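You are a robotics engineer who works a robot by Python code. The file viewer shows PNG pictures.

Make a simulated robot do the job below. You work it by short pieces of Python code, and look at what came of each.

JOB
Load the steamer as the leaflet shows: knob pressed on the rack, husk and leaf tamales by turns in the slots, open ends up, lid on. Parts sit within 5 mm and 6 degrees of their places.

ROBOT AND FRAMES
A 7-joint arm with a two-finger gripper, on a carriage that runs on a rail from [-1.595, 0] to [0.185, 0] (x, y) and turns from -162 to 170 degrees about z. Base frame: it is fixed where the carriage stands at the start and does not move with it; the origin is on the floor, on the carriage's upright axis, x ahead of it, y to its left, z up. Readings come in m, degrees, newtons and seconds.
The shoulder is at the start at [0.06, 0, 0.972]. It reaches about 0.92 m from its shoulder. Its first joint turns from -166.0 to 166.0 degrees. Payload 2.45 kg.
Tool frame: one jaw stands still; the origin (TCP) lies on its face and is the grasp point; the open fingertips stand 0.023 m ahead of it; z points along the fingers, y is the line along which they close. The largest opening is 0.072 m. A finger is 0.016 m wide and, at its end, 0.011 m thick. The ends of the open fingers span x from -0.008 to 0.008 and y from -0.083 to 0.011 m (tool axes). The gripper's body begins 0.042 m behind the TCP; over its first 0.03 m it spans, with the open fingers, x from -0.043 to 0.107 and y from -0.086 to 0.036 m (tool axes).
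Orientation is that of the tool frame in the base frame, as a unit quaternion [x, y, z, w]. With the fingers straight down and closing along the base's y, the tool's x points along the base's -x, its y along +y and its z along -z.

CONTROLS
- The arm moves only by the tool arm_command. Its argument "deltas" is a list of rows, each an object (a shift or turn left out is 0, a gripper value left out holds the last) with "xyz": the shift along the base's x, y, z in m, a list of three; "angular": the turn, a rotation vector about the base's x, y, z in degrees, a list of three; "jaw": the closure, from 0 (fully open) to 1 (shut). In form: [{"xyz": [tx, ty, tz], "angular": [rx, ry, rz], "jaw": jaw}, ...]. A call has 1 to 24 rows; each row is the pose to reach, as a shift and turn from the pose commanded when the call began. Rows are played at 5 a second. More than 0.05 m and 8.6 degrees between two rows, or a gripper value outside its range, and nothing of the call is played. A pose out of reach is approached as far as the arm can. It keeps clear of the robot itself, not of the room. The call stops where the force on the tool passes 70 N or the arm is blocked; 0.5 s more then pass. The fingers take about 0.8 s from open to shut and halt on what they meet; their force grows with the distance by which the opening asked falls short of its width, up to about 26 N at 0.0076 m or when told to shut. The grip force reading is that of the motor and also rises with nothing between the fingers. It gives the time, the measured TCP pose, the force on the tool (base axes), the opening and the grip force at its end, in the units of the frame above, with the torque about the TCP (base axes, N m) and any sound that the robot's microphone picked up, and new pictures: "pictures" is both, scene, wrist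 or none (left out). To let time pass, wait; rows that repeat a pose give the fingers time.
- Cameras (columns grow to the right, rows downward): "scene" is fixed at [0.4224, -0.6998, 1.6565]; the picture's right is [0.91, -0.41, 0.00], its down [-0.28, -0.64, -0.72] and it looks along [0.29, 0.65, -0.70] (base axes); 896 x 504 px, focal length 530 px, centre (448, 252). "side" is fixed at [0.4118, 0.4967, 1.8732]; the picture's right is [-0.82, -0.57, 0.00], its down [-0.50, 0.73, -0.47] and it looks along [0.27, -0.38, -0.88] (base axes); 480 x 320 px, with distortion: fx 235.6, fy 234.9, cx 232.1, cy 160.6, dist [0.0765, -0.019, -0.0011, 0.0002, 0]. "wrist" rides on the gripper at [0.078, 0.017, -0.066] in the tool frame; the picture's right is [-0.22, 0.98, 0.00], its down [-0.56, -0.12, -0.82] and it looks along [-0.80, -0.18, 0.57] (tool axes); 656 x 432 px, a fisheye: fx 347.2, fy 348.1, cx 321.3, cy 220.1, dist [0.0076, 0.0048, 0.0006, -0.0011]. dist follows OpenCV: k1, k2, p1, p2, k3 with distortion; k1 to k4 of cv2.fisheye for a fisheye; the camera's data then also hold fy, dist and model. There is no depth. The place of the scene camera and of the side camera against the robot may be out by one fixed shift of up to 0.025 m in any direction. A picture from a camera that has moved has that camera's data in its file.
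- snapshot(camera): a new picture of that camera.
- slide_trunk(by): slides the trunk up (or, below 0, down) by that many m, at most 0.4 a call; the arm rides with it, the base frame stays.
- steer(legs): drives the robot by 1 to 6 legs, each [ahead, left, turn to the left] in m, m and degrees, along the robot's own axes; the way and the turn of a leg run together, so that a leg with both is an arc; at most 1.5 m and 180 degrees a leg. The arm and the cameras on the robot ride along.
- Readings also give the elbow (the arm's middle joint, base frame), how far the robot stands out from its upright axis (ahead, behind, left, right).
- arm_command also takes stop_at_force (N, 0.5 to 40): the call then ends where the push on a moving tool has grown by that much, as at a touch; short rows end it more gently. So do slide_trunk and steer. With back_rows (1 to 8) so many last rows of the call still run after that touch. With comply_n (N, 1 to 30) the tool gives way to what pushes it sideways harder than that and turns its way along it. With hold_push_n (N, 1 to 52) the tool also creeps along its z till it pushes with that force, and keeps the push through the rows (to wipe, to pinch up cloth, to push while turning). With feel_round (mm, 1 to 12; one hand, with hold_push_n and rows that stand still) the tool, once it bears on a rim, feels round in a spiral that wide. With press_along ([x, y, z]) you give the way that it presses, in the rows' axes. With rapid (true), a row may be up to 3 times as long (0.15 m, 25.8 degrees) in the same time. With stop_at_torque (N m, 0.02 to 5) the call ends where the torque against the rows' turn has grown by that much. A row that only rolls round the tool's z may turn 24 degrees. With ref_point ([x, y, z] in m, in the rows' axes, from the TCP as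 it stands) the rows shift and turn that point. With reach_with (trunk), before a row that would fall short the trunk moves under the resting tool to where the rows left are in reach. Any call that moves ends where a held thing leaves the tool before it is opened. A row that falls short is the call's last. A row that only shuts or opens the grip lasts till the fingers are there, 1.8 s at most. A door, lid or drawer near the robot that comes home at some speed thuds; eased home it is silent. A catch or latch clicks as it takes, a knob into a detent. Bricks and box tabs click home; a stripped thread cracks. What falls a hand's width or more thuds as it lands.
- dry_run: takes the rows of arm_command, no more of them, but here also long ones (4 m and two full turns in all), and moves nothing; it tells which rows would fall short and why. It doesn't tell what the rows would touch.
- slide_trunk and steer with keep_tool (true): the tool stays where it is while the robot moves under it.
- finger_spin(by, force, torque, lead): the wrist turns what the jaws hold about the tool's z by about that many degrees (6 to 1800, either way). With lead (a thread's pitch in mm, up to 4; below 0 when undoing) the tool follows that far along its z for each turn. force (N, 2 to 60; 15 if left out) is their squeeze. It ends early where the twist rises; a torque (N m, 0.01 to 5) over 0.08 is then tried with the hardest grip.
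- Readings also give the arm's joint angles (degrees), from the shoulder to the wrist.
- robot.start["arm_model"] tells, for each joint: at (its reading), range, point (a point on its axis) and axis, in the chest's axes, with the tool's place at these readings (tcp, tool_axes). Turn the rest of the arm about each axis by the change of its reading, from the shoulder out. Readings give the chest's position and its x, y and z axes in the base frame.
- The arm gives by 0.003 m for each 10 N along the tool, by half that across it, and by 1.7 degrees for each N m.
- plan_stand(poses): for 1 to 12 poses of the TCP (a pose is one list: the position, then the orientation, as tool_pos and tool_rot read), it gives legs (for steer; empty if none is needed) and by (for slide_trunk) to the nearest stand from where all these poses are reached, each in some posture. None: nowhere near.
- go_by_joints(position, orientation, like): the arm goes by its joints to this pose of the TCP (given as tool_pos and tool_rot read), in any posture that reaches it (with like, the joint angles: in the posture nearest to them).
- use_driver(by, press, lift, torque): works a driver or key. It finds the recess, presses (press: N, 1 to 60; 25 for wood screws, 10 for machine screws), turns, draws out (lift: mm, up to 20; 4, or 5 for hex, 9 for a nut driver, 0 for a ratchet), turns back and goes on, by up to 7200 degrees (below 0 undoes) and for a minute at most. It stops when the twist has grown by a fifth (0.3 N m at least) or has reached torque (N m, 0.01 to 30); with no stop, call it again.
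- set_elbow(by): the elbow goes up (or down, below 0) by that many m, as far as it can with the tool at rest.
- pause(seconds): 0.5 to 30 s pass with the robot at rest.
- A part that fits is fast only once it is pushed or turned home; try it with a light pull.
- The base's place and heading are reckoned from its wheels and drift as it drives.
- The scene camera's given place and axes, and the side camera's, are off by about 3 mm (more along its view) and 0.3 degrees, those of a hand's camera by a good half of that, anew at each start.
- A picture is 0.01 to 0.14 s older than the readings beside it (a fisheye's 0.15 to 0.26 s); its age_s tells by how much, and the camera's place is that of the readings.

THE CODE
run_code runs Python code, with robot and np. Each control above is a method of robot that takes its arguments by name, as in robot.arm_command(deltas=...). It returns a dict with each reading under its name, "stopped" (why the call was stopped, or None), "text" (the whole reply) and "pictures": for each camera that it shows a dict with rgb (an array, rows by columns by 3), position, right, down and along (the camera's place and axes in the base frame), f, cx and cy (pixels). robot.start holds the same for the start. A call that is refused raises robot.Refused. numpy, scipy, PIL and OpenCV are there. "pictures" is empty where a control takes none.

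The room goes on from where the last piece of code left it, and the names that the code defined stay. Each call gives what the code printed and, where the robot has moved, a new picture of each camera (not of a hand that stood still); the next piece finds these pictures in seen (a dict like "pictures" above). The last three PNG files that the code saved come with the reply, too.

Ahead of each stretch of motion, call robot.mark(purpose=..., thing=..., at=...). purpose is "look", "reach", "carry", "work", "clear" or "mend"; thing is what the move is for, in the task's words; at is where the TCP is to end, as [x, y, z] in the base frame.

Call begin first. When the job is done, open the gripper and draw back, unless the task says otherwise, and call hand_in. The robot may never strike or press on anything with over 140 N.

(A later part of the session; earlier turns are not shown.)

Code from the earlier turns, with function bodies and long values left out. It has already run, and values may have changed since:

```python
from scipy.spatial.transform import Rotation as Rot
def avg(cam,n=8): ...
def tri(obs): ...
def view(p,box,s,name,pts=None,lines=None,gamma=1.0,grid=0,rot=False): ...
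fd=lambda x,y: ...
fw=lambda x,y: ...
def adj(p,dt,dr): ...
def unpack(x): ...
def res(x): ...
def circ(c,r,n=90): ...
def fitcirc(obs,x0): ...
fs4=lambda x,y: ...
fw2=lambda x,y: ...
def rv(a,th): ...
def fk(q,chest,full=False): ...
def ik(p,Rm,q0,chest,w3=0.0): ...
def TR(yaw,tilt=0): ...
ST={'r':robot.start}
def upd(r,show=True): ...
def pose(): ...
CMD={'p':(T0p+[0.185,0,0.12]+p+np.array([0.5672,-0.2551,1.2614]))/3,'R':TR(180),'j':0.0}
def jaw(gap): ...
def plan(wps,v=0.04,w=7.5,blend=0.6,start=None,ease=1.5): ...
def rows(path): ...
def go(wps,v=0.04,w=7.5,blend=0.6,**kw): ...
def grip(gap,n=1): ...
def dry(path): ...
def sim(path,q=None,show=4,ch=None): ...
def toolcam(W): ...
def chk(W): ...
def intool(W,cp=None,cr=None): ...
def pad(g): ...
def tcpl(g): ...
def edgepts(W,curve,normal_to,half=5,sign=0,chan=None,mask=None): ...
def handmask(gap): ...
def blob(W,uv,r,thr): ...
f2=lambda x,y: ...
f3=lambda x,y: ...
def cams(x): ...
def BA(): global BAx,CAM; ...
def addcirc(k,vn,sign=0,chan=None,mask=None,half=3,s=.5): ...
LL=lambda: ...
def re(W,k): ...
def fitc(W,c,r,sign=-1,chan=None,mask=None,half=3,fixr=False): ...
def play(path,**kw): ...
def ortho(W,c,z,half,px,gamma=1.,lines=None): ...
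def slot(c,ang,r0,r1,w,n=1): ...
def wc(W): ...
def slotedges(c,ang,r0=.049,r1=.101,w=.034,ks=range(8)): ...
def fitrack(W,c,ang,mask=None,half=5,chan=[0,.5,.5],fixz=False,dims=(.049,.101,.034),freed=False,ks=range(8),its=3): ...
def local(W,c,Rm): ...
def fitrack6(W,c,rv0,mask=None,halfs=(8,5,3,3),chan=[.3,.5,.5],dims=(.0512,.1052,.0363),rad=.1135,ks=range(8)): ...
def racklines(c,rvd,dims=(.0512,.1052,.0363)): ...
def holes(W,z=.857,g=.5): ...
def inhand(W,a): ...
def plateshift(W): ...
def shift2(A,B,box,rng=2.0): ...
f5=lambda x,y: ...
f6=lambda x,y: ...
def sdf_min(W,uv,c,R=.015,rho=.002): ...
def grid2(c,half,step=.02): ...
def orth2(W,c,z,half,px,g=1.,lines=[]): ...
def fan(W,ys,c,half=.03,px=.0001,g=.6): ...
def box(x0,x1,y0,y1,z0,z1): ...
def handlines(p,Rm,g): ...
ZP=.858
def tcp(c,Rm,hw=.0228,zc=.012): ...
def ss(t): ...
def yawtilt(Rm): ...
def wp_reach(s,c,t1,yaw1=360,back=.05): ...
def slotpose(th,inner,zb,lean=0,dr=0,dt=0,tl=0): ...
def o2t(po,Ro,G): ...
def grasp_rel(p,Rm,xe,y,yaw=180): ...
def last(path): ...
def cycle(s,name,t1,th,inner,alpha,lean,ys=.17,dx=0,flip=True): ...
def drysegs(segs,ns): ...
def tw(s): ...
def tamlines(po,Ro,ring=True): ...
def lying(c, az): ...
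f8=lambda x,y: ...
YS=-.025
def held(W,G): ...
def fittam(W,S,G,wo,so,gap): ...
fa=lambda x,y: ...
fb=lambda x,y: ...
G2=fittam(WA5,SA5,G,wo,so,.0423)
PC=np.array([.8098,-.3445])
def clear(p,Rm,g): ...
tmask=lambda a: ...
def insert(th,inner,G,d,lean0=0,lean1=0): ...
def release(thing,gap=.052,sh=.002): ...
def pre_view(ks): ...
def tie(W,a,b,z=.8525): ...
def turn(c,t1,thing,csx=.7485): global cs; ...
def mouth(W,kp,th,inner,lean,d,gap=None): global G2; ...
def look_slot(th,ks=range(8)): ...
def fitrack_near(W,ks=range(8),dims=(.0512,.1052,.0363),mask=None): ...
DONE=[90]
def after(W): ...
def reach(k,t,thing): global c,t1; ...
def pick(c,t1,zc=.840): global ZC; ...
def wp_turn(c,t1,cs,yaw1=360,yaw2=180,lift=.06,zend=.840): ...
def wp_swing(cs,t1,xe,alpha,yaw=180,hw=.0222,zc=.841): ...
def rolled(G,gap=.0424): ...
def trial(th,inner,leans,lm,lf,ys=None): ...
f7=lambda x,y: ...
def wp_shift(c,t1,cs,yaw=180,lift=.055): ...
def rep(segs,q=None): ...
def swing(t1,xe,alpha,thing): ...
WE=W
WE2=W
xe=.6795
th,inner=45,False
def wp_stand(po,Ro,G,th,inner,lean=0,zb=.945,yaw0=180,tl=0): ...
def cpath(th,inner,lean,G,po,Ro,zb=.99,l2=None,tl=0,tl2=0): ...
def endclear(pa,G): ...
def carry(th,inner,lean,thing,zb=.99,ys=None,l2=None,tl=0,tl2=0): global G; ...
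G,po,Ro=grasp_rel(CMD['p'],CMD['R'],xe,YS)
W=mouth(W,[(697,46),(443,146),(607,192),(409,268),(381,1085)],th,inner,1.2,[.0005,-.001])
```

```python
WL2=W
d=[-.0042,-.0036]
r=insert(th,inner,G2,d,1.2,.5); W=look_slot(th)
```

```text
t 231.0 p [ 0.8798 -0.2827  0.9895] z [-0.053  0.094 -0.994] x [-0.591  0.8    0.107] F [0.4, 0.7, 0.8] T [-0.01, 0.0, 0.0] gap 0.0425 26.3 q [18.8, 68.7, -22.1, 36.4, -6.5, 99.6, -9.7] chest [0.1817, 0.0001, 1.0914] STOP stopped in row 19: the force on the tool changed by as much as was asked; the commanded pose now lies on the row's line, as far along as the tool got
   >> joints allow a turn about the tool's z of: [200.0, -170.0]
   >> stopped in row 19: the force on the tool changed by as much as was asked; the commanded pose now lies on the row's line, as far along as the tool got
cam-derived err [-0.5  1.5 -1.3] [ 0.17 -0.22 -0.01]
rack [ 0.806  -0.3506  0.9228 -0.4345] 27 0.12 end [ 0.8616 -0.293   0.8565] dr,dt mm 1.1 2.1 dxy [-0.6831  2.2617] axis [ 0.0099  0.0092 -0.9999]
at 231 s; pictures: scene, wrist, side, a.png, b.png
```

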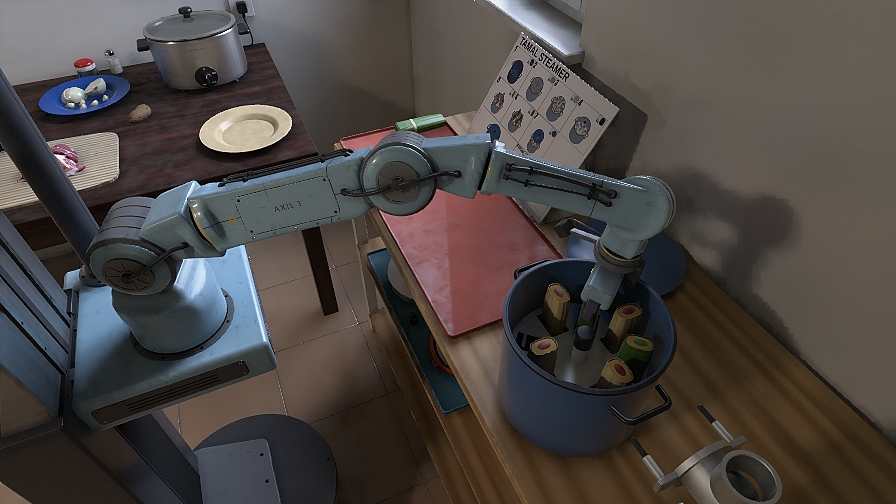

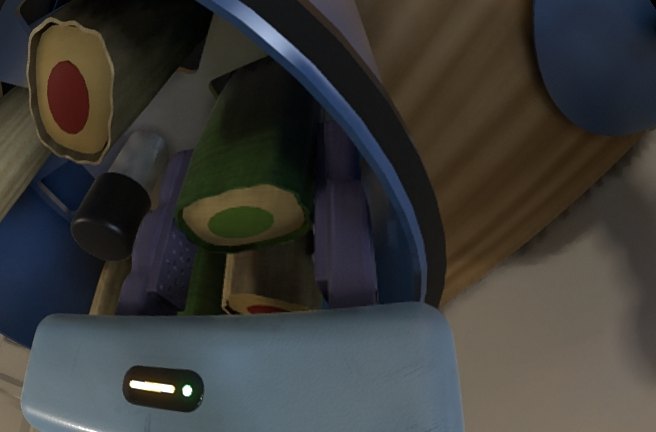

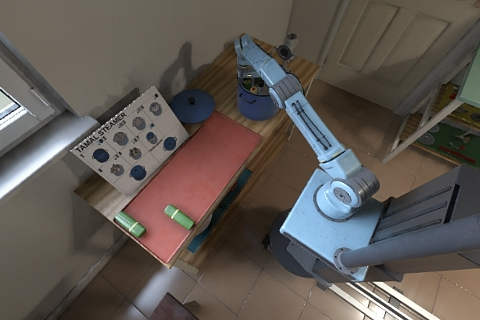

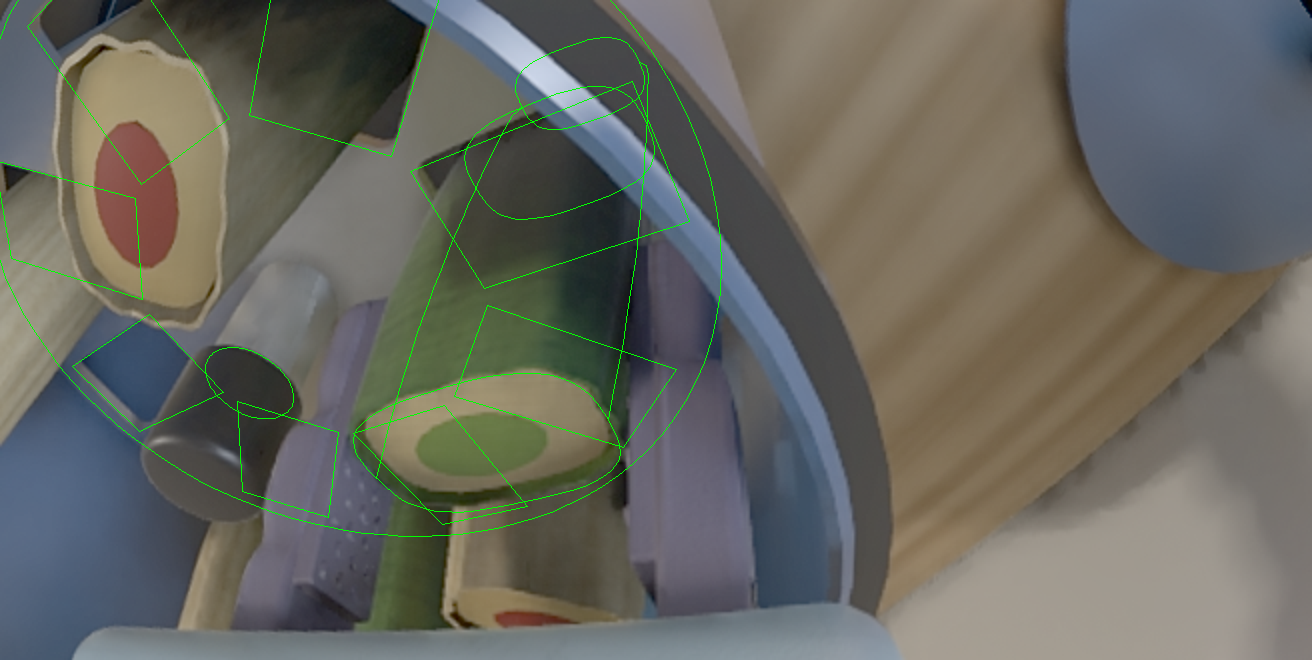

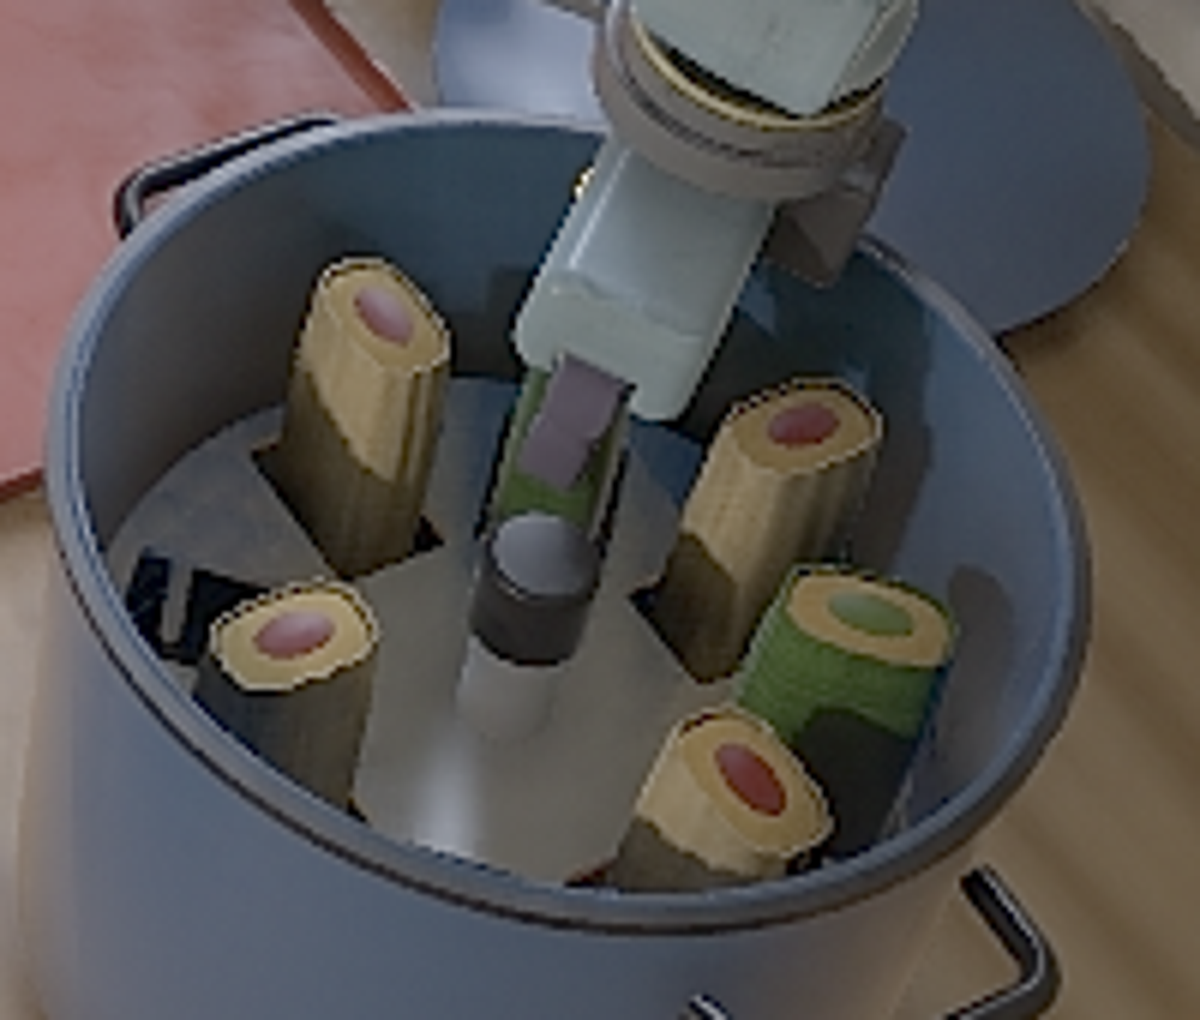

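```python
p0=CMD['p'].copy(); Rr=CMD['R']
t=robot.dry_run(deltas=rows(plan([(p0+Rr[:,1]*.0015+[0,0,.062],Rr)],v=.028)))['text']; print(t); assert t.startswith('every')
W=release('leaf tamal',.05,.0015); DONE.append(th); after(W)
S=avg('scene',8)
view(re(S,'S'),(500,250,690,410),7,'a.png',lines=[l for t in DONE for l in tamlines(*slotpose(t,False,.857))[-1:]],gamma=.6)
```

```text
every row is in reach
t 231.5 p [ 0.8798 -0.2826  0.9894] z [-0.052  0.096 -0.994] x [-0.591  0.8    0.108] F [0.1, -0.3, 0.5] T [0.01, -0.02, 0.02] gap 0.0492 0.2 q [18.8, 68.7, -22.1, 36.5, -6.4, 99.5, -9.7] chest [0.1816, 0.0001, 1.0915]  
   >> joints allow a turn about the tool's z of: [200.0, -170.0]
   err mm [-0.8  1.1 -0.2] deg [ 0.19 -0.2  -0.13]
t 232.7 p [ 0.8793 -0.2833  1.0517] z [-0.053  0.094 -0.994] x [-0.591  0.8    0.107] F [0.1, -0.6, 0.0] T [0.01, 0.0, 0.01] gap 0.0492 0.1 q [20.1, 67.9, -23.3, 26.7, -12.6, 113.3, -14.0] chest [0.1816, 0.0001, 1.0915]  
   >> joints allow a turn about the tool's z of: [200.0, -160.0]
   err mm [-2.5 -0.5 -0.3] deg [ 0.09 -0.15 -0.12]
cam-derived err [-0.9  1.4 -1.4] [ 0.19 -0.15 -0.1 ]
at 233 s; pictures: scene, wrist, side, c.png, a.png
```

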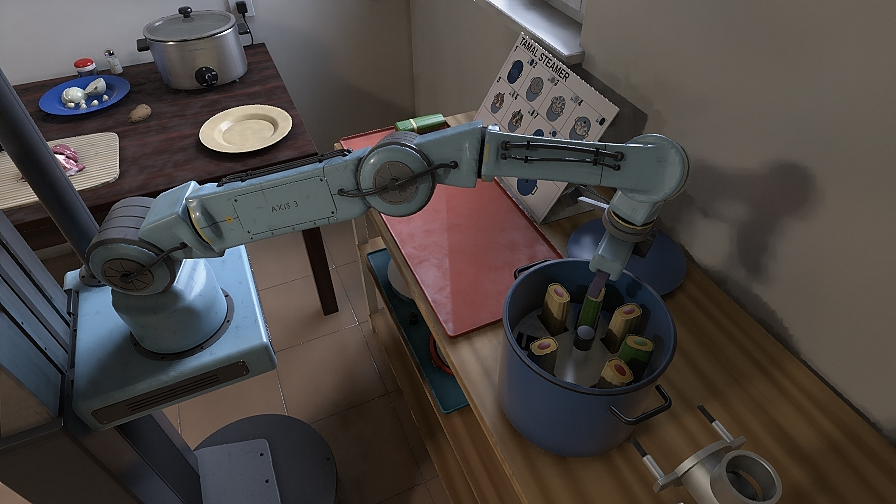

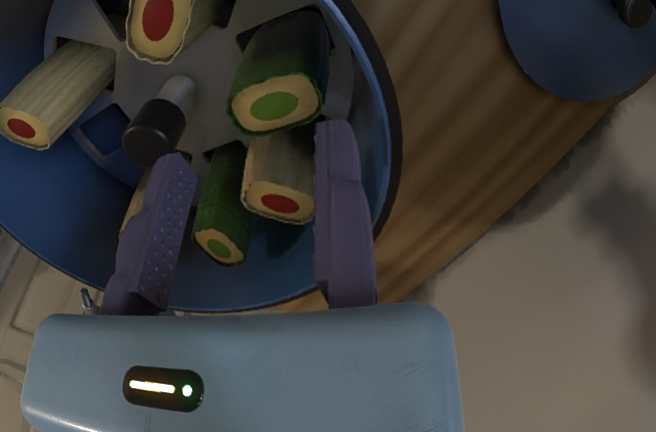

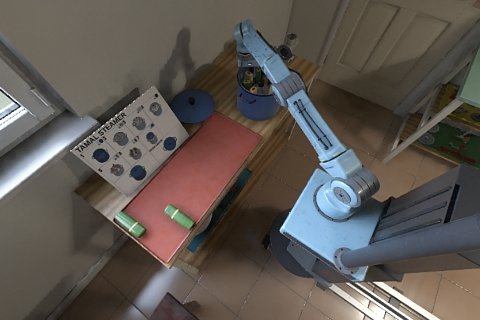

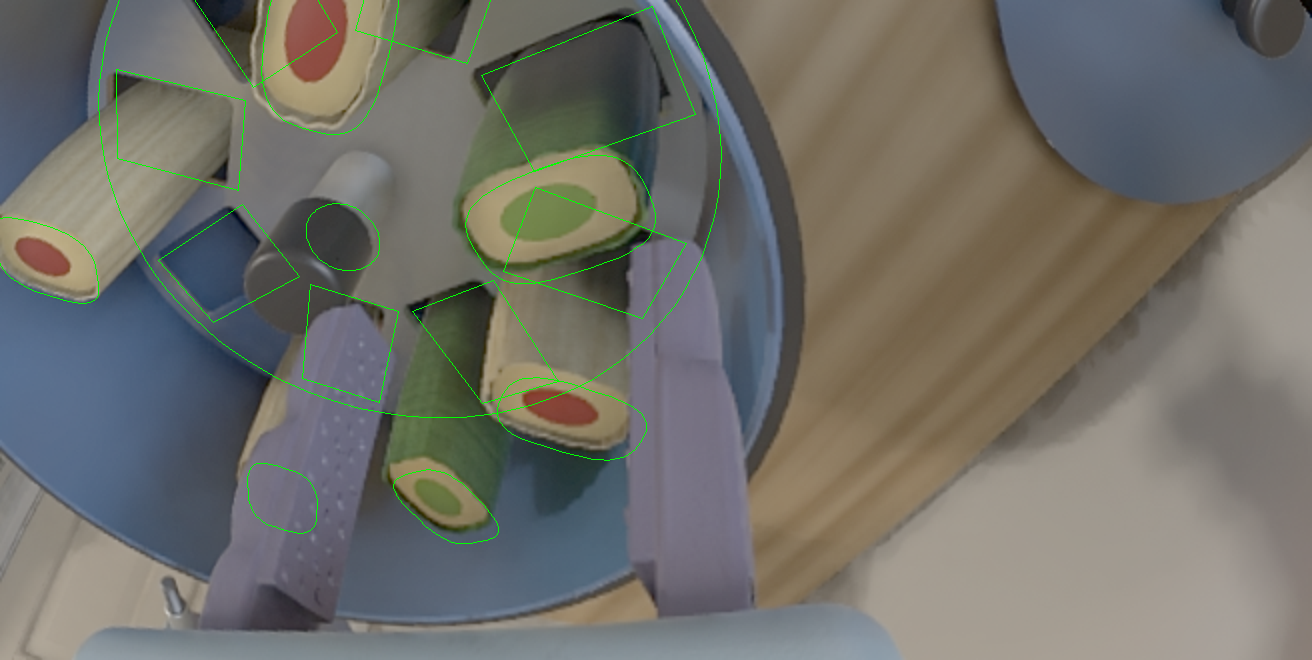

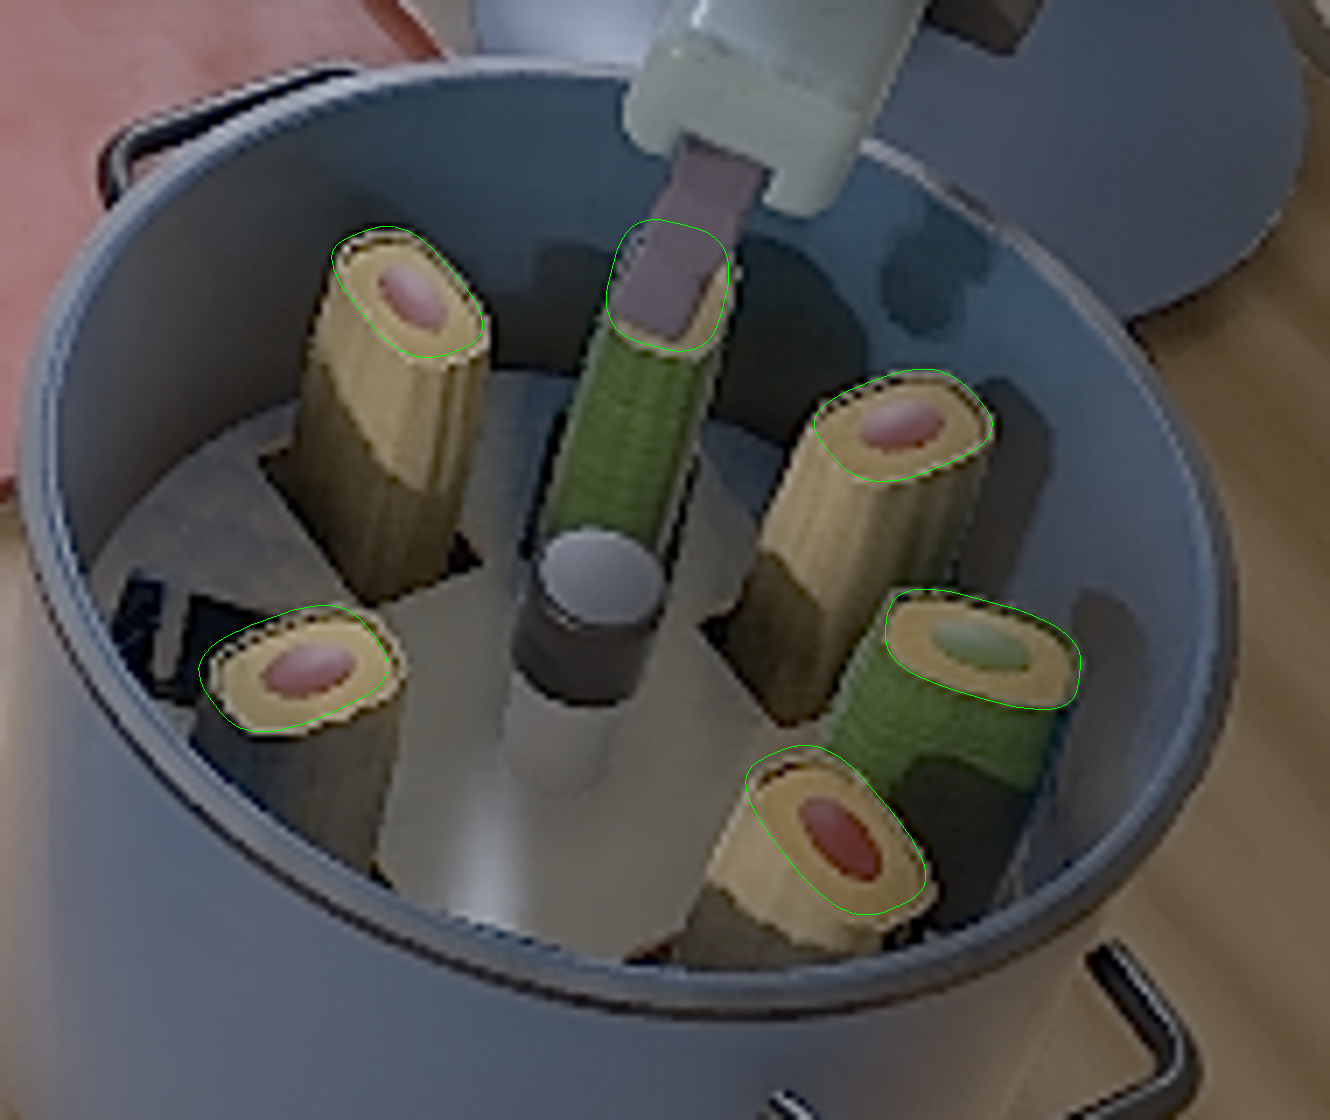

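```python
WL3=W
print(tri([(wc(WE),f3(843,94.5)),(wc(WE2),f3(959,217.5))]))
yC=.404; xe=.678; al=7
Rg=TR(180,-(90-al)); pg=tcp([xe+.023,yC,.8405],Rg,.0222); pre=tcp([xe+.023,yC,.8405],Rg,.029)+[-.048,0,.012]
def wp_C(s):
    y0,t0=yawtilt(s['R']); p0=s['p']; out=[]
    for u in np.linspace(0,1,15)[1:]:
        p=p0+(pre-p0)*np.array([np.sin(np.pi/2*min(1,u/.85)),np.sin(np.pi/2*u)**1.2,0]); p[2]=p0[2]+(pre[2]-p0[2])*ss((u-.3)/.75)/ss(.7/.75)+.03*np.sin(np.pi*min(1,u/.5))
        out.append((p,TR(y0+(180-y0)*min(1,u/.6),t0+(-(90-al)-t0)*ss((u-.15)/.85)),.062))
    return out
paC=plan(wp_C(CMD),v=.045,w=8.,ease=1.2); o=sim(paC,show=2); print(len(paC),o[:,8].max()); dry(paC)
for p,Rm,j in paC[::2]: print(p.round(3),(p+Rm@[.107,.017,-.05]).round(3))
```

```text
(array([0.7711, 0.4089, 0.8573]), [array([ 1.8, -1.8]), array([-2.8,  2.5])])
0 [ 0.873 -0.268  1.056] [ 17.  62. -23.  39. -10. 105. -13.] 0.0 12
2 [ 0.833 -0.194  1.071] [  8.  49. -22.  66.  -7.  89. -13.] 0.0 11
4 [ 0.798 -0.115  1.079] [ -0.  40. -21.  82.  -6.  78. -10.] 0.0 8
6 [ 0.766 -0.035  1.081] [-10.  32. -21.  95.  -4.  66.  -4.] 0.0 7
8 [0.737 0.046 1.072] [-22.  27. -21. 106.  -3.  49.   6.] 0.0 9
10 [0.71  0.124 1.047] [-37.  26. -24. 116.  -4.  30.  21.] 0.0 10
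12 [0.687 0.199 1.014] [-58.  32. -35. 123.  -0.   8.  35.] 0.0 11
14 [0.667 0.271 0.981] [-77.  44. -46. 126.  12. -11.  44.] 0.0 9
16 [0.651 0.339 0.942] [-93.  63. -54. 122.  29. -20.  51.] 0.0 10
18 [0.642 0.399 0.895] [-106.   90.  -66.  111.   46.  -10.   56.] 0.0 15
20 [0.641 0.433 0.854] [-102.   92.  -56.  100.  103.  -30.   11.] 0.0 8
21 49.69115979025014
every row is in reach
[ 0.873 -0.268  1.056] [ 0.823 -0.178  1.117]
[ 0.833 -0.194  1.071] [ 0.771 -0.112  1.132]
[ 0.798 -0.115  1.079] [ 0.726 -0.041  1.138]
[ 0.766 -0.035  1.081] [0.682 0.032 1.132]
[0.737 0.046 1.072] [0.64  0.104 1.109]
[0.71  0.124 1.047] [0.602 0.171 1.065]
[0.687 0.199 1.014] [0.573 0.232 1.006]
[0.667 0.271 0.981] [0.555 0.291 0.946]
[0.651 0.339 0.942] [0.551 0.356 0.878]
[0.642 0.399 0.895] [0.563 0.416 0.808]
[0.641 0.433 0.854] [0.578 0.45  0.754]
at 233 s; pictures: scene, wrist, side
```

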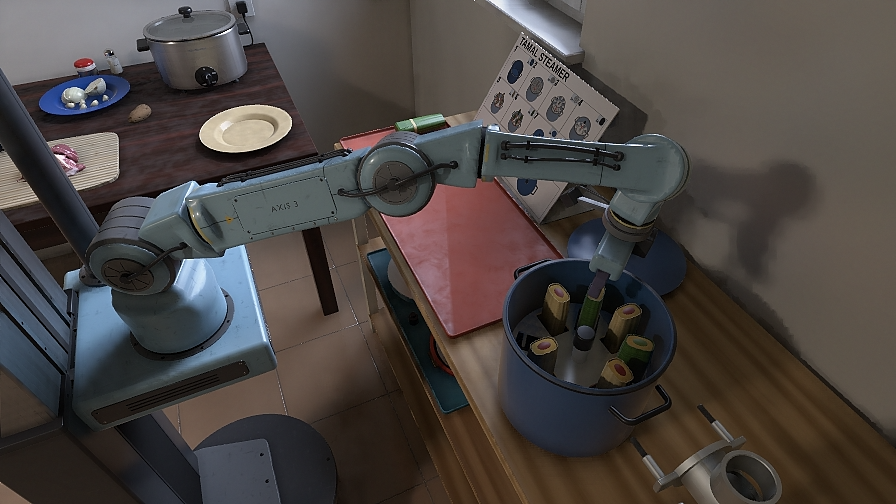

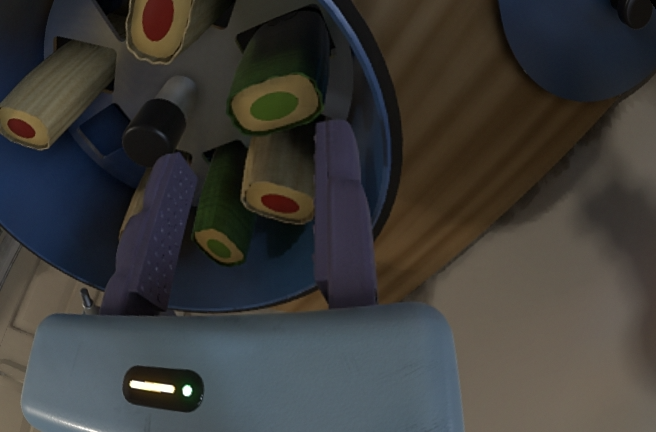

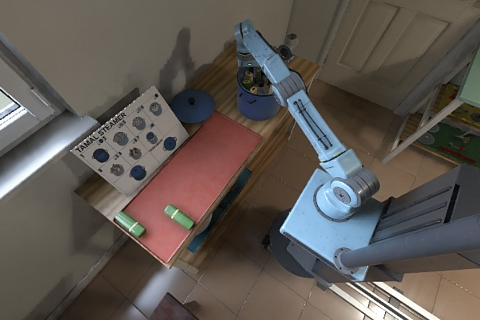

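```python
from scipy.interpolate import PchipInterpolator as PC_
def spl(keys,n=16):
    K=np.array(keys,float); d=np.maximum(np.linalg.norm(np.diff(K[:,:3],axis=0),axis=1)/.04,np.linalg.norm(np.diff(K[:,3:5],axis=0),axis=1)/7.5); T=np.r_[0,np.cumsum(d)]
    return PC_(T,K,axis=0)(np.linspace(0,T[-1],n+1)[1:])
def wp_C(s):
    K=spl([[*s['p'],*yawtilt(s['R'])],[.80,-.15,1.085,155,-12],[.70,0,1.06,180,-38],[.655,.13,1.01,190,-60],[.642,.30,.925,187,-78],[*pre,180,-(90-al)]])
    return [(k[:3],TR(k[3],k[4]),.062) for k in K]
paC=plan(wp_C(CMD),v=.043,w=8.,ease=1.2); o=sim(paC,show=2); print(len(paC),o[:,8].max()); dry(paC)
pa2=plan([(pg+[-.008,.005,.001],Rg),(pg,Rg)],v=.02,start=last(paC)); o2=sim(pa2,o[-1,:7],show=5)
G,po,Ro=grasp_rel(pg,Rg,xe,yC)
def wp_standC(po,Ro,G,th,inner,lean,zb=1.0,yw=30):
    out=[]; piv=po+[0,0,-.015]
    for a in np.linspace(0,60,7)[1:]:
        Q=rv([0,0,1],np.radians(yw*ss(a/50)))@rv([0,1,0],np.radians(a)); p=piv+Q@(po-piv)+[0,0,.003*a/60]; out.append(o2t(p,Q@Ro,G))
    pe,Re=slotpose(th,inner,1.035,lean); ye=yawtilt(slotpose(th,inner,1.)[1])[0]; Ql=Rot.from_matrix(Re@TR(ye,0).T).as_rotvec(); p0=p.copy()
    for u in np.linspace(0,1,15)[1:]:
        v=ss(u)**1.1; p=p0+(pe-p0)*v; p[0]-=.04*np.sin(np.pi*v); p[2]=p0[2]+(1.055-p0[2])*np.sin(np.pi/2*min(1,u/.7))-.02*ss((u-.85)/.15)
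        out.append(o2t(p,Rot.from_rotvec(Ql*v).as_matrix()@TR(180+yw+(ye-180-yw)*ss((u-.05)/.9),-30*(1-min(1,u/.4))),G))
    out.append(o2t(*slotpose(th,inner,zb,lean),G)); return out
for yw in (0,15,30):
    pa3=plan(wp_standC(po,Ro,G,225,True,1.5,yw=yw),v=.042,w=8,blend=.25,ease=1.2,start=last(pa2)); print(yw); rep([pa3],o2[-1,:7]); drysegs([paC,pa2,pa3],[9,1,14])
o3=sim(pa3,o2[-1,:7],show=2)
```

```text
0 [ 0.874 -0.27   1.057] [ 17.  62. -23.  40. -10. 103. -13.] 0.0 13
2 [ 0.838 -0.211  1.076] [  8.  46. -22.  70.  -5.  75. -14.] 0.0 13
4 [ 0.799 -0.149  1.084] [  1.  33. -19.  93.  -0.  51. -14.] 0.0 12
6 [ 0.756 -0.088  1.078] [ -2.  24. -14. 112.   6.  26. -14.] 0.0 13
8 [ 0.713 -0.023  1.065] [  3.  18.   1. 129.  12.  -1. -11.] 0.0 14
10 [0.679 0.049 1.043] [  1.  19.   9. 143.  17. -33.   1.] 0.0 17
12 [0.657 0.123 1.013] [-72.  52. -66. 147.  -2. -67.  73.] 12.3 46
14 [0.648 0.198 0.978] [-88.  74. -68. 146.  18. -71.  92.] 0.0 11
16 [0.643 0.272 0.94 ] [-99.  85. -64. 136.  30. -52.  88.] 0.0 10
18 [0.642 0.345 0.901] [-107.   96.  -67.  122.   38.  -28.   79.] 0.0 13
20 [0.641 0.418 0.862] [-111.  111.  -77.  104.   38.    2.   75.] 0.0 16
21 [0.641 0.433 0.854] [-111.  114.  -79.  100.   37.    9.   75.] 0.0 6
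22 46.149184235419796
would fall short: row 13, 14, 15, 16 (row 13: joint 4 at its end (1 is at the shoulder); short by 0.042 m and 6.0 degrees; another posture of the arm reaches the last pose; with reach_with the robot looks for a place from which the rows are in reach)
0 [0.646 0.433 0.853] [-110.  114.  -80.  100.   37.    8.   75.] 0.0 1
4 [0.689 0.426 0.842] [-104.  115.  -81.   95.   38.    6.   76.] 0.0 1
0
   32 end [ 27.  57. -31.  38. -15. 118. -40.] min [ 34. -20.  -4. -44.] max [ 99.  36. 127.  74.] err 0.0 step 13.0
would fall short: row 5, 6 (row 5: joint 4 at its end (1 is at the shoulder); short by 0.031 m and 5.0 degrees; another posture of the arm reaches the last pose; with reach_with the robot looks for a place from which the rows are in reach)
15
   32 end [ 30.  56. -19.  38. -24. 116. -35.] min [ 34. -29. -17. -39.] max [105.  36. 125.  74.] err 0.0 step 15.0
would fall short: row 5, 6 (row 5: joint 4 at its end (1 is at the shoulder); short by 0.031 m and 5.0 degrees; another posture of the arm reaches the last pose; with reach_with the robot looks for a place from which the rows are in reach)
30
   32 end [ 36.  55.  -1.  38. -38. 115. -29.] min [ 34. -45. -31. -33.] max [110.  36. 123.  75.] err 0.0 step 27.0
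would fall short: row 5, 6 (row 5: joint 4 at its end (1 is at the shoulder); short by 0.031 m and 5.0 degrees; another posture of the arm reaches the last pose; with reach_with the robot looks for a place from which the rows are in reach)
0 [0.691 0.424 0.849] [-103.  109.  -76.   98.   36.   -0.   75.] 0.0 6
2 [0.699 0.409 0.881] [-93.  84. -61. 107.  21. -22.  73.] 0.0 11
4 [0.714 0.391 0.906] [-81.  67. -50. 110.  -1. -31.  71.] 0.0 12
6 [0.736 0.385 0.928] [-63.  53. -33. 105. -34. -19.  70.] 0.0 19
8 [0.764 0.396 0.948] [-31.  50.  12.  89. -42.  23.  33.] 0.0 21
10 [0.778 0.383 1.019] [-25.  48.  20.  76. -38.  53.  10.] 0.0 14
12 [0.78  0.325 1.077] [-20.  44.  20.  73. -37.  71.   2.] 0.0 8
14 [0.778 0.25  1.114] [-14.  40.  19.  74. -36.  83.  -3.] 0.0 5
16 [0.775 0.171 1.14 ] [ -7.  35.  17.  77. -35.  89.  -6.] 0.0 4
18 [0.769 0.09  1.158] [ -0.  31.  14.  81. -33.  91.  -8.] 0.0 4
20 [0.763 0.007 1.172] [  7.  29.  12.  82. -31.  92. -10.] 0.0 4
22 [ 0.761 -0.076  1.182] [ 14.  29.   8.  80. -31.  94. -14.] 0.0 3
24 [ 0.763 -0.159  1.186] [ 20.  31.   5.  75. -32.  98. -17.] 0.0 3
26 [ 0.767 -0.243  1.187] [ 26.  37.   2.  65. -34. 104. -21.] 0.0 6
28 [ 0.772 -0.326  1.187] [ 32.  46.  -0.  47. -38. 115. -28.] 0.0 10
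30 [ 0.776 -0.387  1.149] [ 35.  56.  -2.  34. -40. 121. -32.] 0.0 3
31 [ 0.776 -0.387  1.132] [ 36.  55.  -1.  38. -38. 115. -29.] 0.0 5
at 233 s; pictures: scene, wrist, side
```

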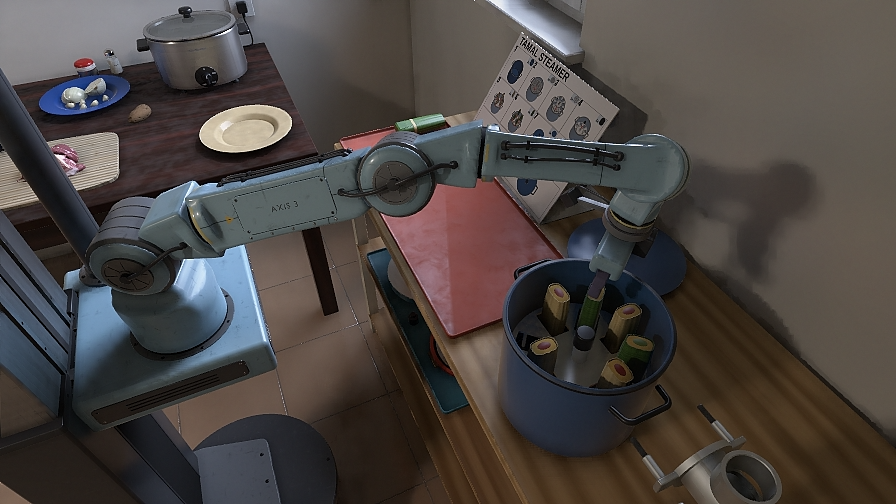

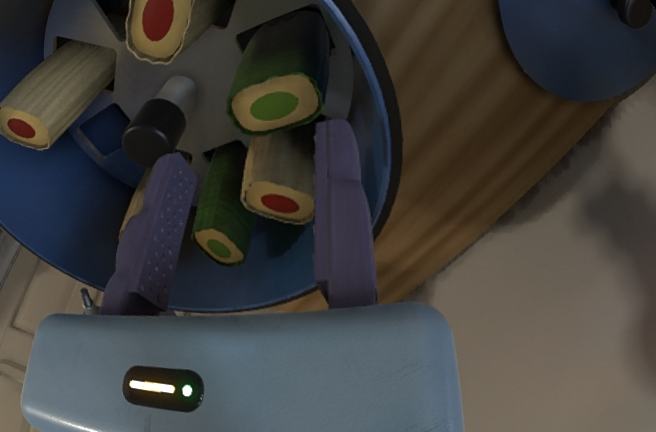

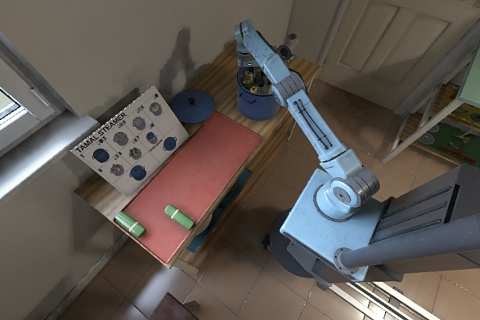

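```python
pre=tcp([xe+.023,yC,.8405],Rg,.029)+[-.022,0,.035]
def mkC(keys):
    K=spl([[*CMD['p'],*yawtilt(CMD['R'])]]+keys+[[*pre,180,-(90-al)]])
    return plan([(k[:3],TR(k[3],k[4]),.062) for k in K],v=.043,w=8.,ease=1.2)
cands={
 'a':[[.82,-.15,1.08,150,-8],[.75,.03,1.04,180,-32],[.71,.2,.98,200,-58],[.68,.34,.93,198,-78]],
 'b':[[.82,-.15,1.08,150,-8],[.75,.03,1.02,178,-32],[.70,.2,.95,190,-58],[.675,.34,.91,188,-76]],
 'c':[[.82,-.15,1.08,150,-8],[.76,.03,1.03,185,-30],[.72,.2,.97,210,-55],[.68,.34,.925,205,-80]],
 'd':[[.82,-.15,1.08,145,-8],[.75,.03,1.03,170,-30],[.70,.2,.97,180,-53],[.675,.34,.92,180,-72]]}
for k,keys in cands.items():
    paC=mkC(keys); pa2=plan([(pg+[-.004,.005,.004],Rg),(pg,Rg)],v=.02,start=last(paC)); print(k)
    pa3=plan(wp_standC(po,Ro,G,225,True,1.5,yw=20),v=.042,w=8,blend=.25,ease=1.2,start=last(pa2)); rep([paC,pa2,pa3])
```

```text
a
   21 end [ -51.   69.   14.  100.   89. -105.   17.] min [  40.  -10. -105.  -13.] max [136.  89. 103.  22.] err 0.0 step 18.0
   4 end [ -49.   74.   13.   95.   86. -104.   17.] min [  95.   86. -105.   16.] max [  99.   89. -104.   17.] err 0.0 step 2.0
   32 end [  53.   74.  100.   38.  160. -154.  -82.] min [  34.   67. -157. -108.] max [107. 164. -39.  14.] err 26.0 step 24.0
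b
   20 end [-59.  68.   2. 100.  90. -94.  17.] min [ 40. -10. -94. -13.] max [136.  90. 103.  25.] err 0.0 step 18.0
   4 end [-57.  73.   1.  95.  87. -93.  17.] min [ 95.  87. -94.  17.] max [ 99.  90. -93.  17.] err 0.0 step 2.0
   32 end [  53.   74.  100.   38.  160. -154.  -82.] min [  34.   64. -157. -113.] max [107. 164. -26.  15.] err 26.0 step 29.0
c
   22 end [ -38.   74.   32.  100.   88. -124.   16.] min [  40.  -10. -124.  -14.] max [134.  88. 102.  16.] err 0.0 step 18.0
   4 end [ -36.   79.   31.   95.   82. -121.   14.] min [  95.   82. -123.   14.] max [  99.   87. -121.   16.] err 0.0 step 2.0
   32 end [  53.   74.  100.   38.  160. -154.  -82.] min [  34.   70. -157. -100.] max [107. 164. -61.  11.] err 26.0 step 17.0
d
   20 end [-79.  72. -25. 100.  92. -68.  16.] min [ 40.  -9. -68. -12.] max [133.  92. 103.  25.] err 0.0 step 18.0
   4 end [-76.  77. -25.  95.  90. -67.  18.] min [ 95.  90. -68.  16.] max [ 99.  92. -67.  18.] err 0.0 step 2.0
   32 end [ 24.  59. -43.  38.  -7. 121. -45.] min [ 34. -13. -64. -49.] max [107.  87. 129.  17.] err 0.0 step 19.0
at 233 s; pictures: none, as the robot has not moved
```

```python
def wp_standC(po,Ro,G,th,inner,lean,zb=1.0,yw=30,A=60,ut=.4,u0=0.):
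    out=[]; piv=po+[0,0,-.015]
    for a in np.linspace(0,A,7)[1:]:
        Q=rv([0,0,1],np.radians(yw*ss(a/A*1.1)))@rv([0,1,0],np.radians(a)); p=piv+Q@(po-piv)+[0,0,.003*a/A]; out.append(o2t(p,Q@Ro,G))
    pe,Re=slotpose(th,inner,1.035,lean); ye=yawtilt(slotpose(th,inner,1.)[1])[0]; Ql=Rot.from_matrix(Re@TR(ye,0).T).as_rotvec(); p0=p.copy()
    for u in np.linspace(0,1,21)[1:]:
        v=1-(1-u)**1.8; v*=ss(u/.15)**.5; p=p0+(pe-p0)*v; p[0]-=.03*np.sin(np.pi*v); p[2]=p0[2]+(1.055-p0[2])*np.sin(np.pi/2*min(1,u/.55))-.02*ss((u-.85)/.15)
        out.append(o2t(p,Rot.from_rotvec(Ql*v).as_matrix()@TR(180+yw+(ye-180-yw)*ss((u-.05)/.9),-(90-A)*(1-np.clip((u-u0)/ut,0,1))),G))
    out.append(o2t(*slotpose(th,inner,zb,lean),G)); return out
for k in 'bd':
    paC=mkC(cands[k]); pa2=plan([(pg+[-.004,.005,.004],Rg),(pg,Rg)],v=.02,start=last(paC)); q=sim(paC+pa2,show=0)[-1,:7]
    for yw,A in ((0,55),(15,55),(35,55),(45,55)):
        pa3=plan(wp_standC(po,Ro,G,225,True,1.5,yw=yw,A=A),v=.047,w=8.4,blend=.25,ease=1.,start=last(pa2)); print(k,yw,A,end=''); rep([pa3],q)
```

```text
b 0 55   27 end [  53.   75.  102.   38.  160. -156.  -80.] min [  33.   83. -159. -110.] max [101. 164. -53.  13.] err 26.3 step 26.0
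b 15 55   27 end [  53.   75.  102.   38.  160. -156.  -80.] min [  33.   71. -159. -126.] max [105. 164. -35.  14.] err 26.7 step 27.0
b 35 55   28 end [ 25.  58. -38.  38. -11. 120. -43.] min [ 33. -17. -89. -54.] max [112.  83. 128.  15.] err 0.0 step 21.0
b 45 55   29 end [ 29.  56. -24.  38. -21. 117. -37.] min [ 33. -26. -89. -50.] max [114.  83. 125.  15.] err 0.0 step 18.0
d 0 55   27 end [  53.   75.  102.   38.  160. -156.  -80.] min [  33.   83. -159. -117.] max [101. 164. -33.  15.] err 26.3 step 26.0
d 15 55   27 end [ 23.  60. -48.  38.  -4. 123. -48.] min [ 33. -11. -64. -54.] max [105.  86. 131.  16.] err 0.0 step 21.0
d 35 55   28 end [ 29.  56. -23.  38. -21. 117. -37.] min [ 33. -27. -64. -45.] max [112.  85. 125.  17.] err 0.0 step 17.0
d 45 55   29 end [ 34.  55.  -7.  38. -34. 115. -31.] min [ 33. -38. -64. -42.] max [114.  85. 124.  20.] err 0.0 step 18.0
at 233 s; pictures: none, as the robot has not moved
```

```python
paC=mkC(cands['d']); pa2=plan([(pg+[-.004,.005,.004],Rg),(pg,Rg)],v=.02,start=last(paC))
pa3=plan(wp_standC(po,Ro,G,225,True,1.5,yw=35,A=55),v=.042,w=8,blend=.25,ease=1.,start=last(pa2))
dry(paC); drysegs([paC,pa2,pa3],[9,1,14])
for p,Rm,j in paC+pa2: print(p.round(3),'tip',(p+Rm@[0,-.03,.023]).round(3),'cam',(p+Rm@[.107,.017,-.042]).round(3),(p+Rm@[.022,-.05,-.042]).round(3))
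S=avg('scene',8); D=avg('side',8)
view(re(D,'D'),(140,185,220,245),12,'b.png',lines=tamlines(*lying([xe+.072,yC],0)))
```

```text
every row is in reach
every row is in reach
[ 0.874 -0.268  1.057] tip [ 0.85  -0.285  1.034] cam [ 0.823 -0.177  1.108] [ 0.823 -0.285  1.1  ]
[ 0.857 -0.232  1.068] tip [ 0.835 -0.252  1.045] cam [ 0.796 -0.143  1.112] [ 0.806 -0.251  1.11 ]
[ 0.84  -0.194  1.076] tip [ 0.821 -0.218  1.053] cam [ 0.769 -0.11   1.112] [ 0.789 -0.216  1.116]
[ 0.823 -0.156  1.078] tip [ 0.808 -0.182  1.055] cam [ 0.742 -0.077  1.106] [ 0.771 -0.181  1.117]
[ 0.806 -0.118  1.075] tip [ 0.796 -0.146  1.053] cam [ 0.717 -0.046  1.095] [ 0.755 -0.146  1.112]
[ 0.791 -0.08   1.067] tip [ 0.784 -0.11   1.045] cam [ 0.694 -0.017  1.077] [ 0.74  -0.112  1.101]
[ 0.776 -0.042  1.055] tip [ 0.774 -0.073  1.034] cam [0.673 0.011 1.056] [ 0.726 -0.078  1.087]
[ 0.762 -0.005  1.042] tip [ 0.765 -0.036  1.021] cam [0.655 0.039 1.034] [ 0.713 -0.044  1.07 ]
[0.749 0.033 1.029] tip [0.755 0.002 1.009] cam [0.64  0.07  1.011] [ 0.701 -0.009  1.054]
[0.737 0.071 1.016] tip [0.746 0.04  0.997] cam [0.628 0.101 0.988] [0.689 0.026 1.038]
[0.725 0.109 1.003] tip [0.738 0.078 0.985] cam [0.617 0.134 0.965] [0.677 0.062 1.02 ]
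[0.714 0.147 0.989] tip [0.729 0.117 0.973] cam [0.609 0.168 0.942] [0.667 0.099 1.003]
[0.704 0.186 0.975] tip [0.721 0.156 0.961] cam [0.604 0.204 0.918] [0.657 0.136 0.984]
[0.695 0.225 0.961] tip [0.714 0.195 0.949] cam [0.601 0.242 0.896] [0.648 0.175 0.966]
[0.687 0.264 0.948] tip [0.707 0.234 0.937] cam [0.6   0.281 0.873] [0.64  0.214 0.948]
[0.68  0.303 0.934] tip [0.702 0.273 0.925] cam [0.6   0.32  0.852] [0.633 0.253 0.93 ]
[0.675 0.342 0.919] tip [0.697 0.312 0.912] cam [0.602 0.359 0.83 ] [0.628 0.292 0.911]
[0.671 0.38  0.902] tip [0.694 0.35  0.897] cam [0.606 0.397 0.807] [0.625 0.33  0.89 ]
[0.668 0.417 0.885] tip [0.691 0.387 0.881] cam [0.61  0.434 0.785] [0.623 0.367 0.869]
[0.667 0.433 0.877] tip [0.69  0.403 0.874] cam [0.612 0.45  0.776] [0.623 0.383 0.86 ]
[0.67  0.433 0.872] tip [0.693 0.403 0.869] cam [0.615 0.45  0.771] [0.626 0.383 0.855]
[0.678 0.432 0.858] tip [0.701 0.402 0.855] cam [0.623 0.449 0.757] [0.634 0.382 0.842]
[0.686 0.429 0.846] tip [0.709 0.399 0.843] cam [0.631 0.446 0.745] [0.642 0.379 0.829]
[0.689 0.426 0.842] tip [0.712 0.396 0.839] cam [0.634 0.443 0.741] [0.645 0.376 0.825]
at 233 s; pictures: scene, wrist, side, b.png
```

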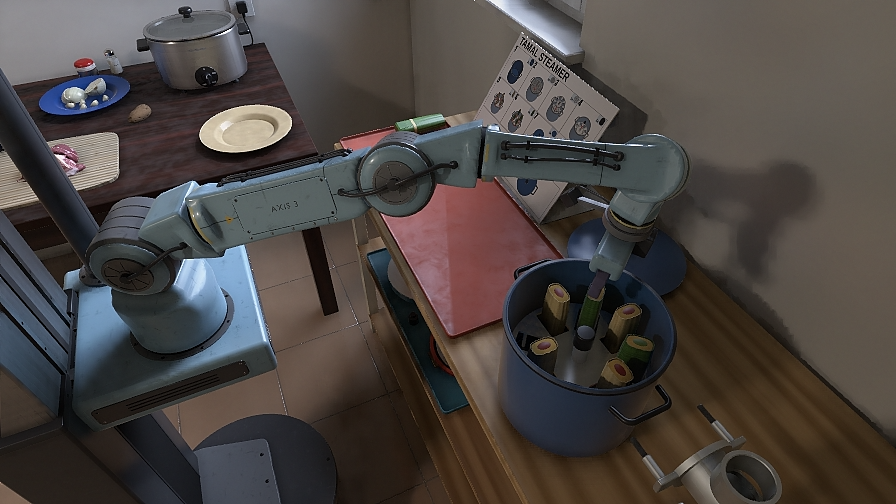

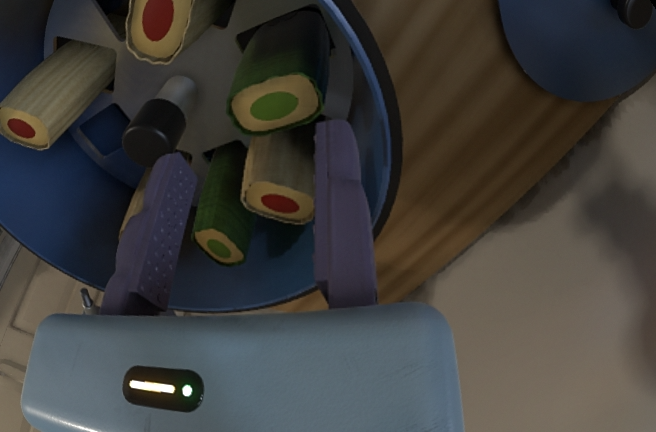

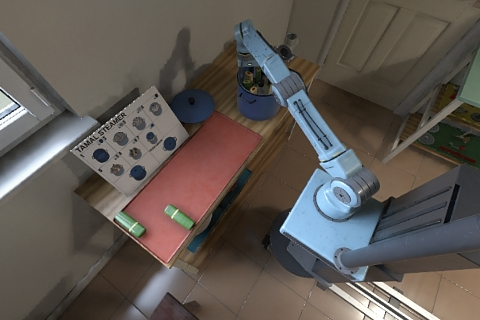

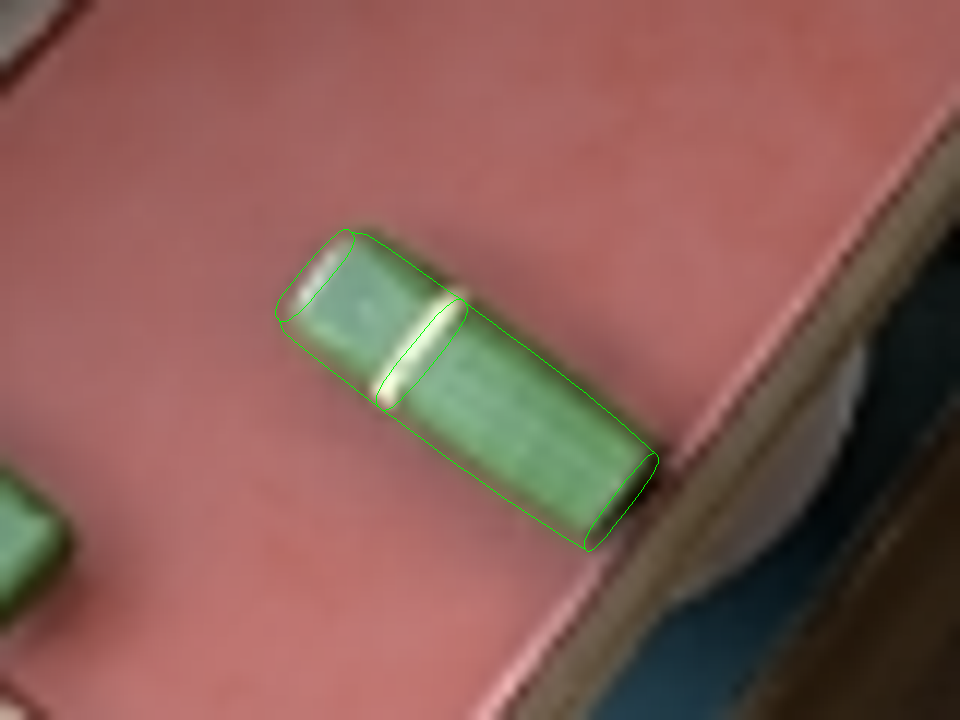

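```python
robot.mark(purpose='reach',thing='leaf tamal, open end',at=[float(a) for a in pg])
play(paC)
S=avg('scene',6); D=avg('side',6); W=avg('wrist',3); chk(W)
L=tamlines(*lying([xe+.072,yC],0))+handlines(CMD['p'],CMD['R'],.062)[:12]
view(re(D,'D'),(150,185,230,255),12,'b.png',lines=L); view(re(S,'S'),(295,105,435,215),8,'a.png',lines=L)
```

```text
t 237.3 p [0.6658 0.4349 0.8775] z [ 0.992 -0.006 -0.126] x [-0.126 -0.002 -0.992] F [1.1, -0.2, -0.1] T [0.01, 0.0, -0.03] gap 0.0623 0.0 q [-80.2, 72.6, -27.2, 99.3, 92.5, -64.6, 15.1] chest [0.1816, 0.0001, 1.0916]  
   >> joints allow a turn about the tool's z of: [150.0, -180.0]
   err mm [-1.3  1.9  0.5] deg [-0.18  0.22 -0.31]
cam-derived err [-0.6  2.4 -1.2] [-0.08  0.35 -0.29]
at 237 s; pictures: scene, wrist, side, b.png, a.png
```

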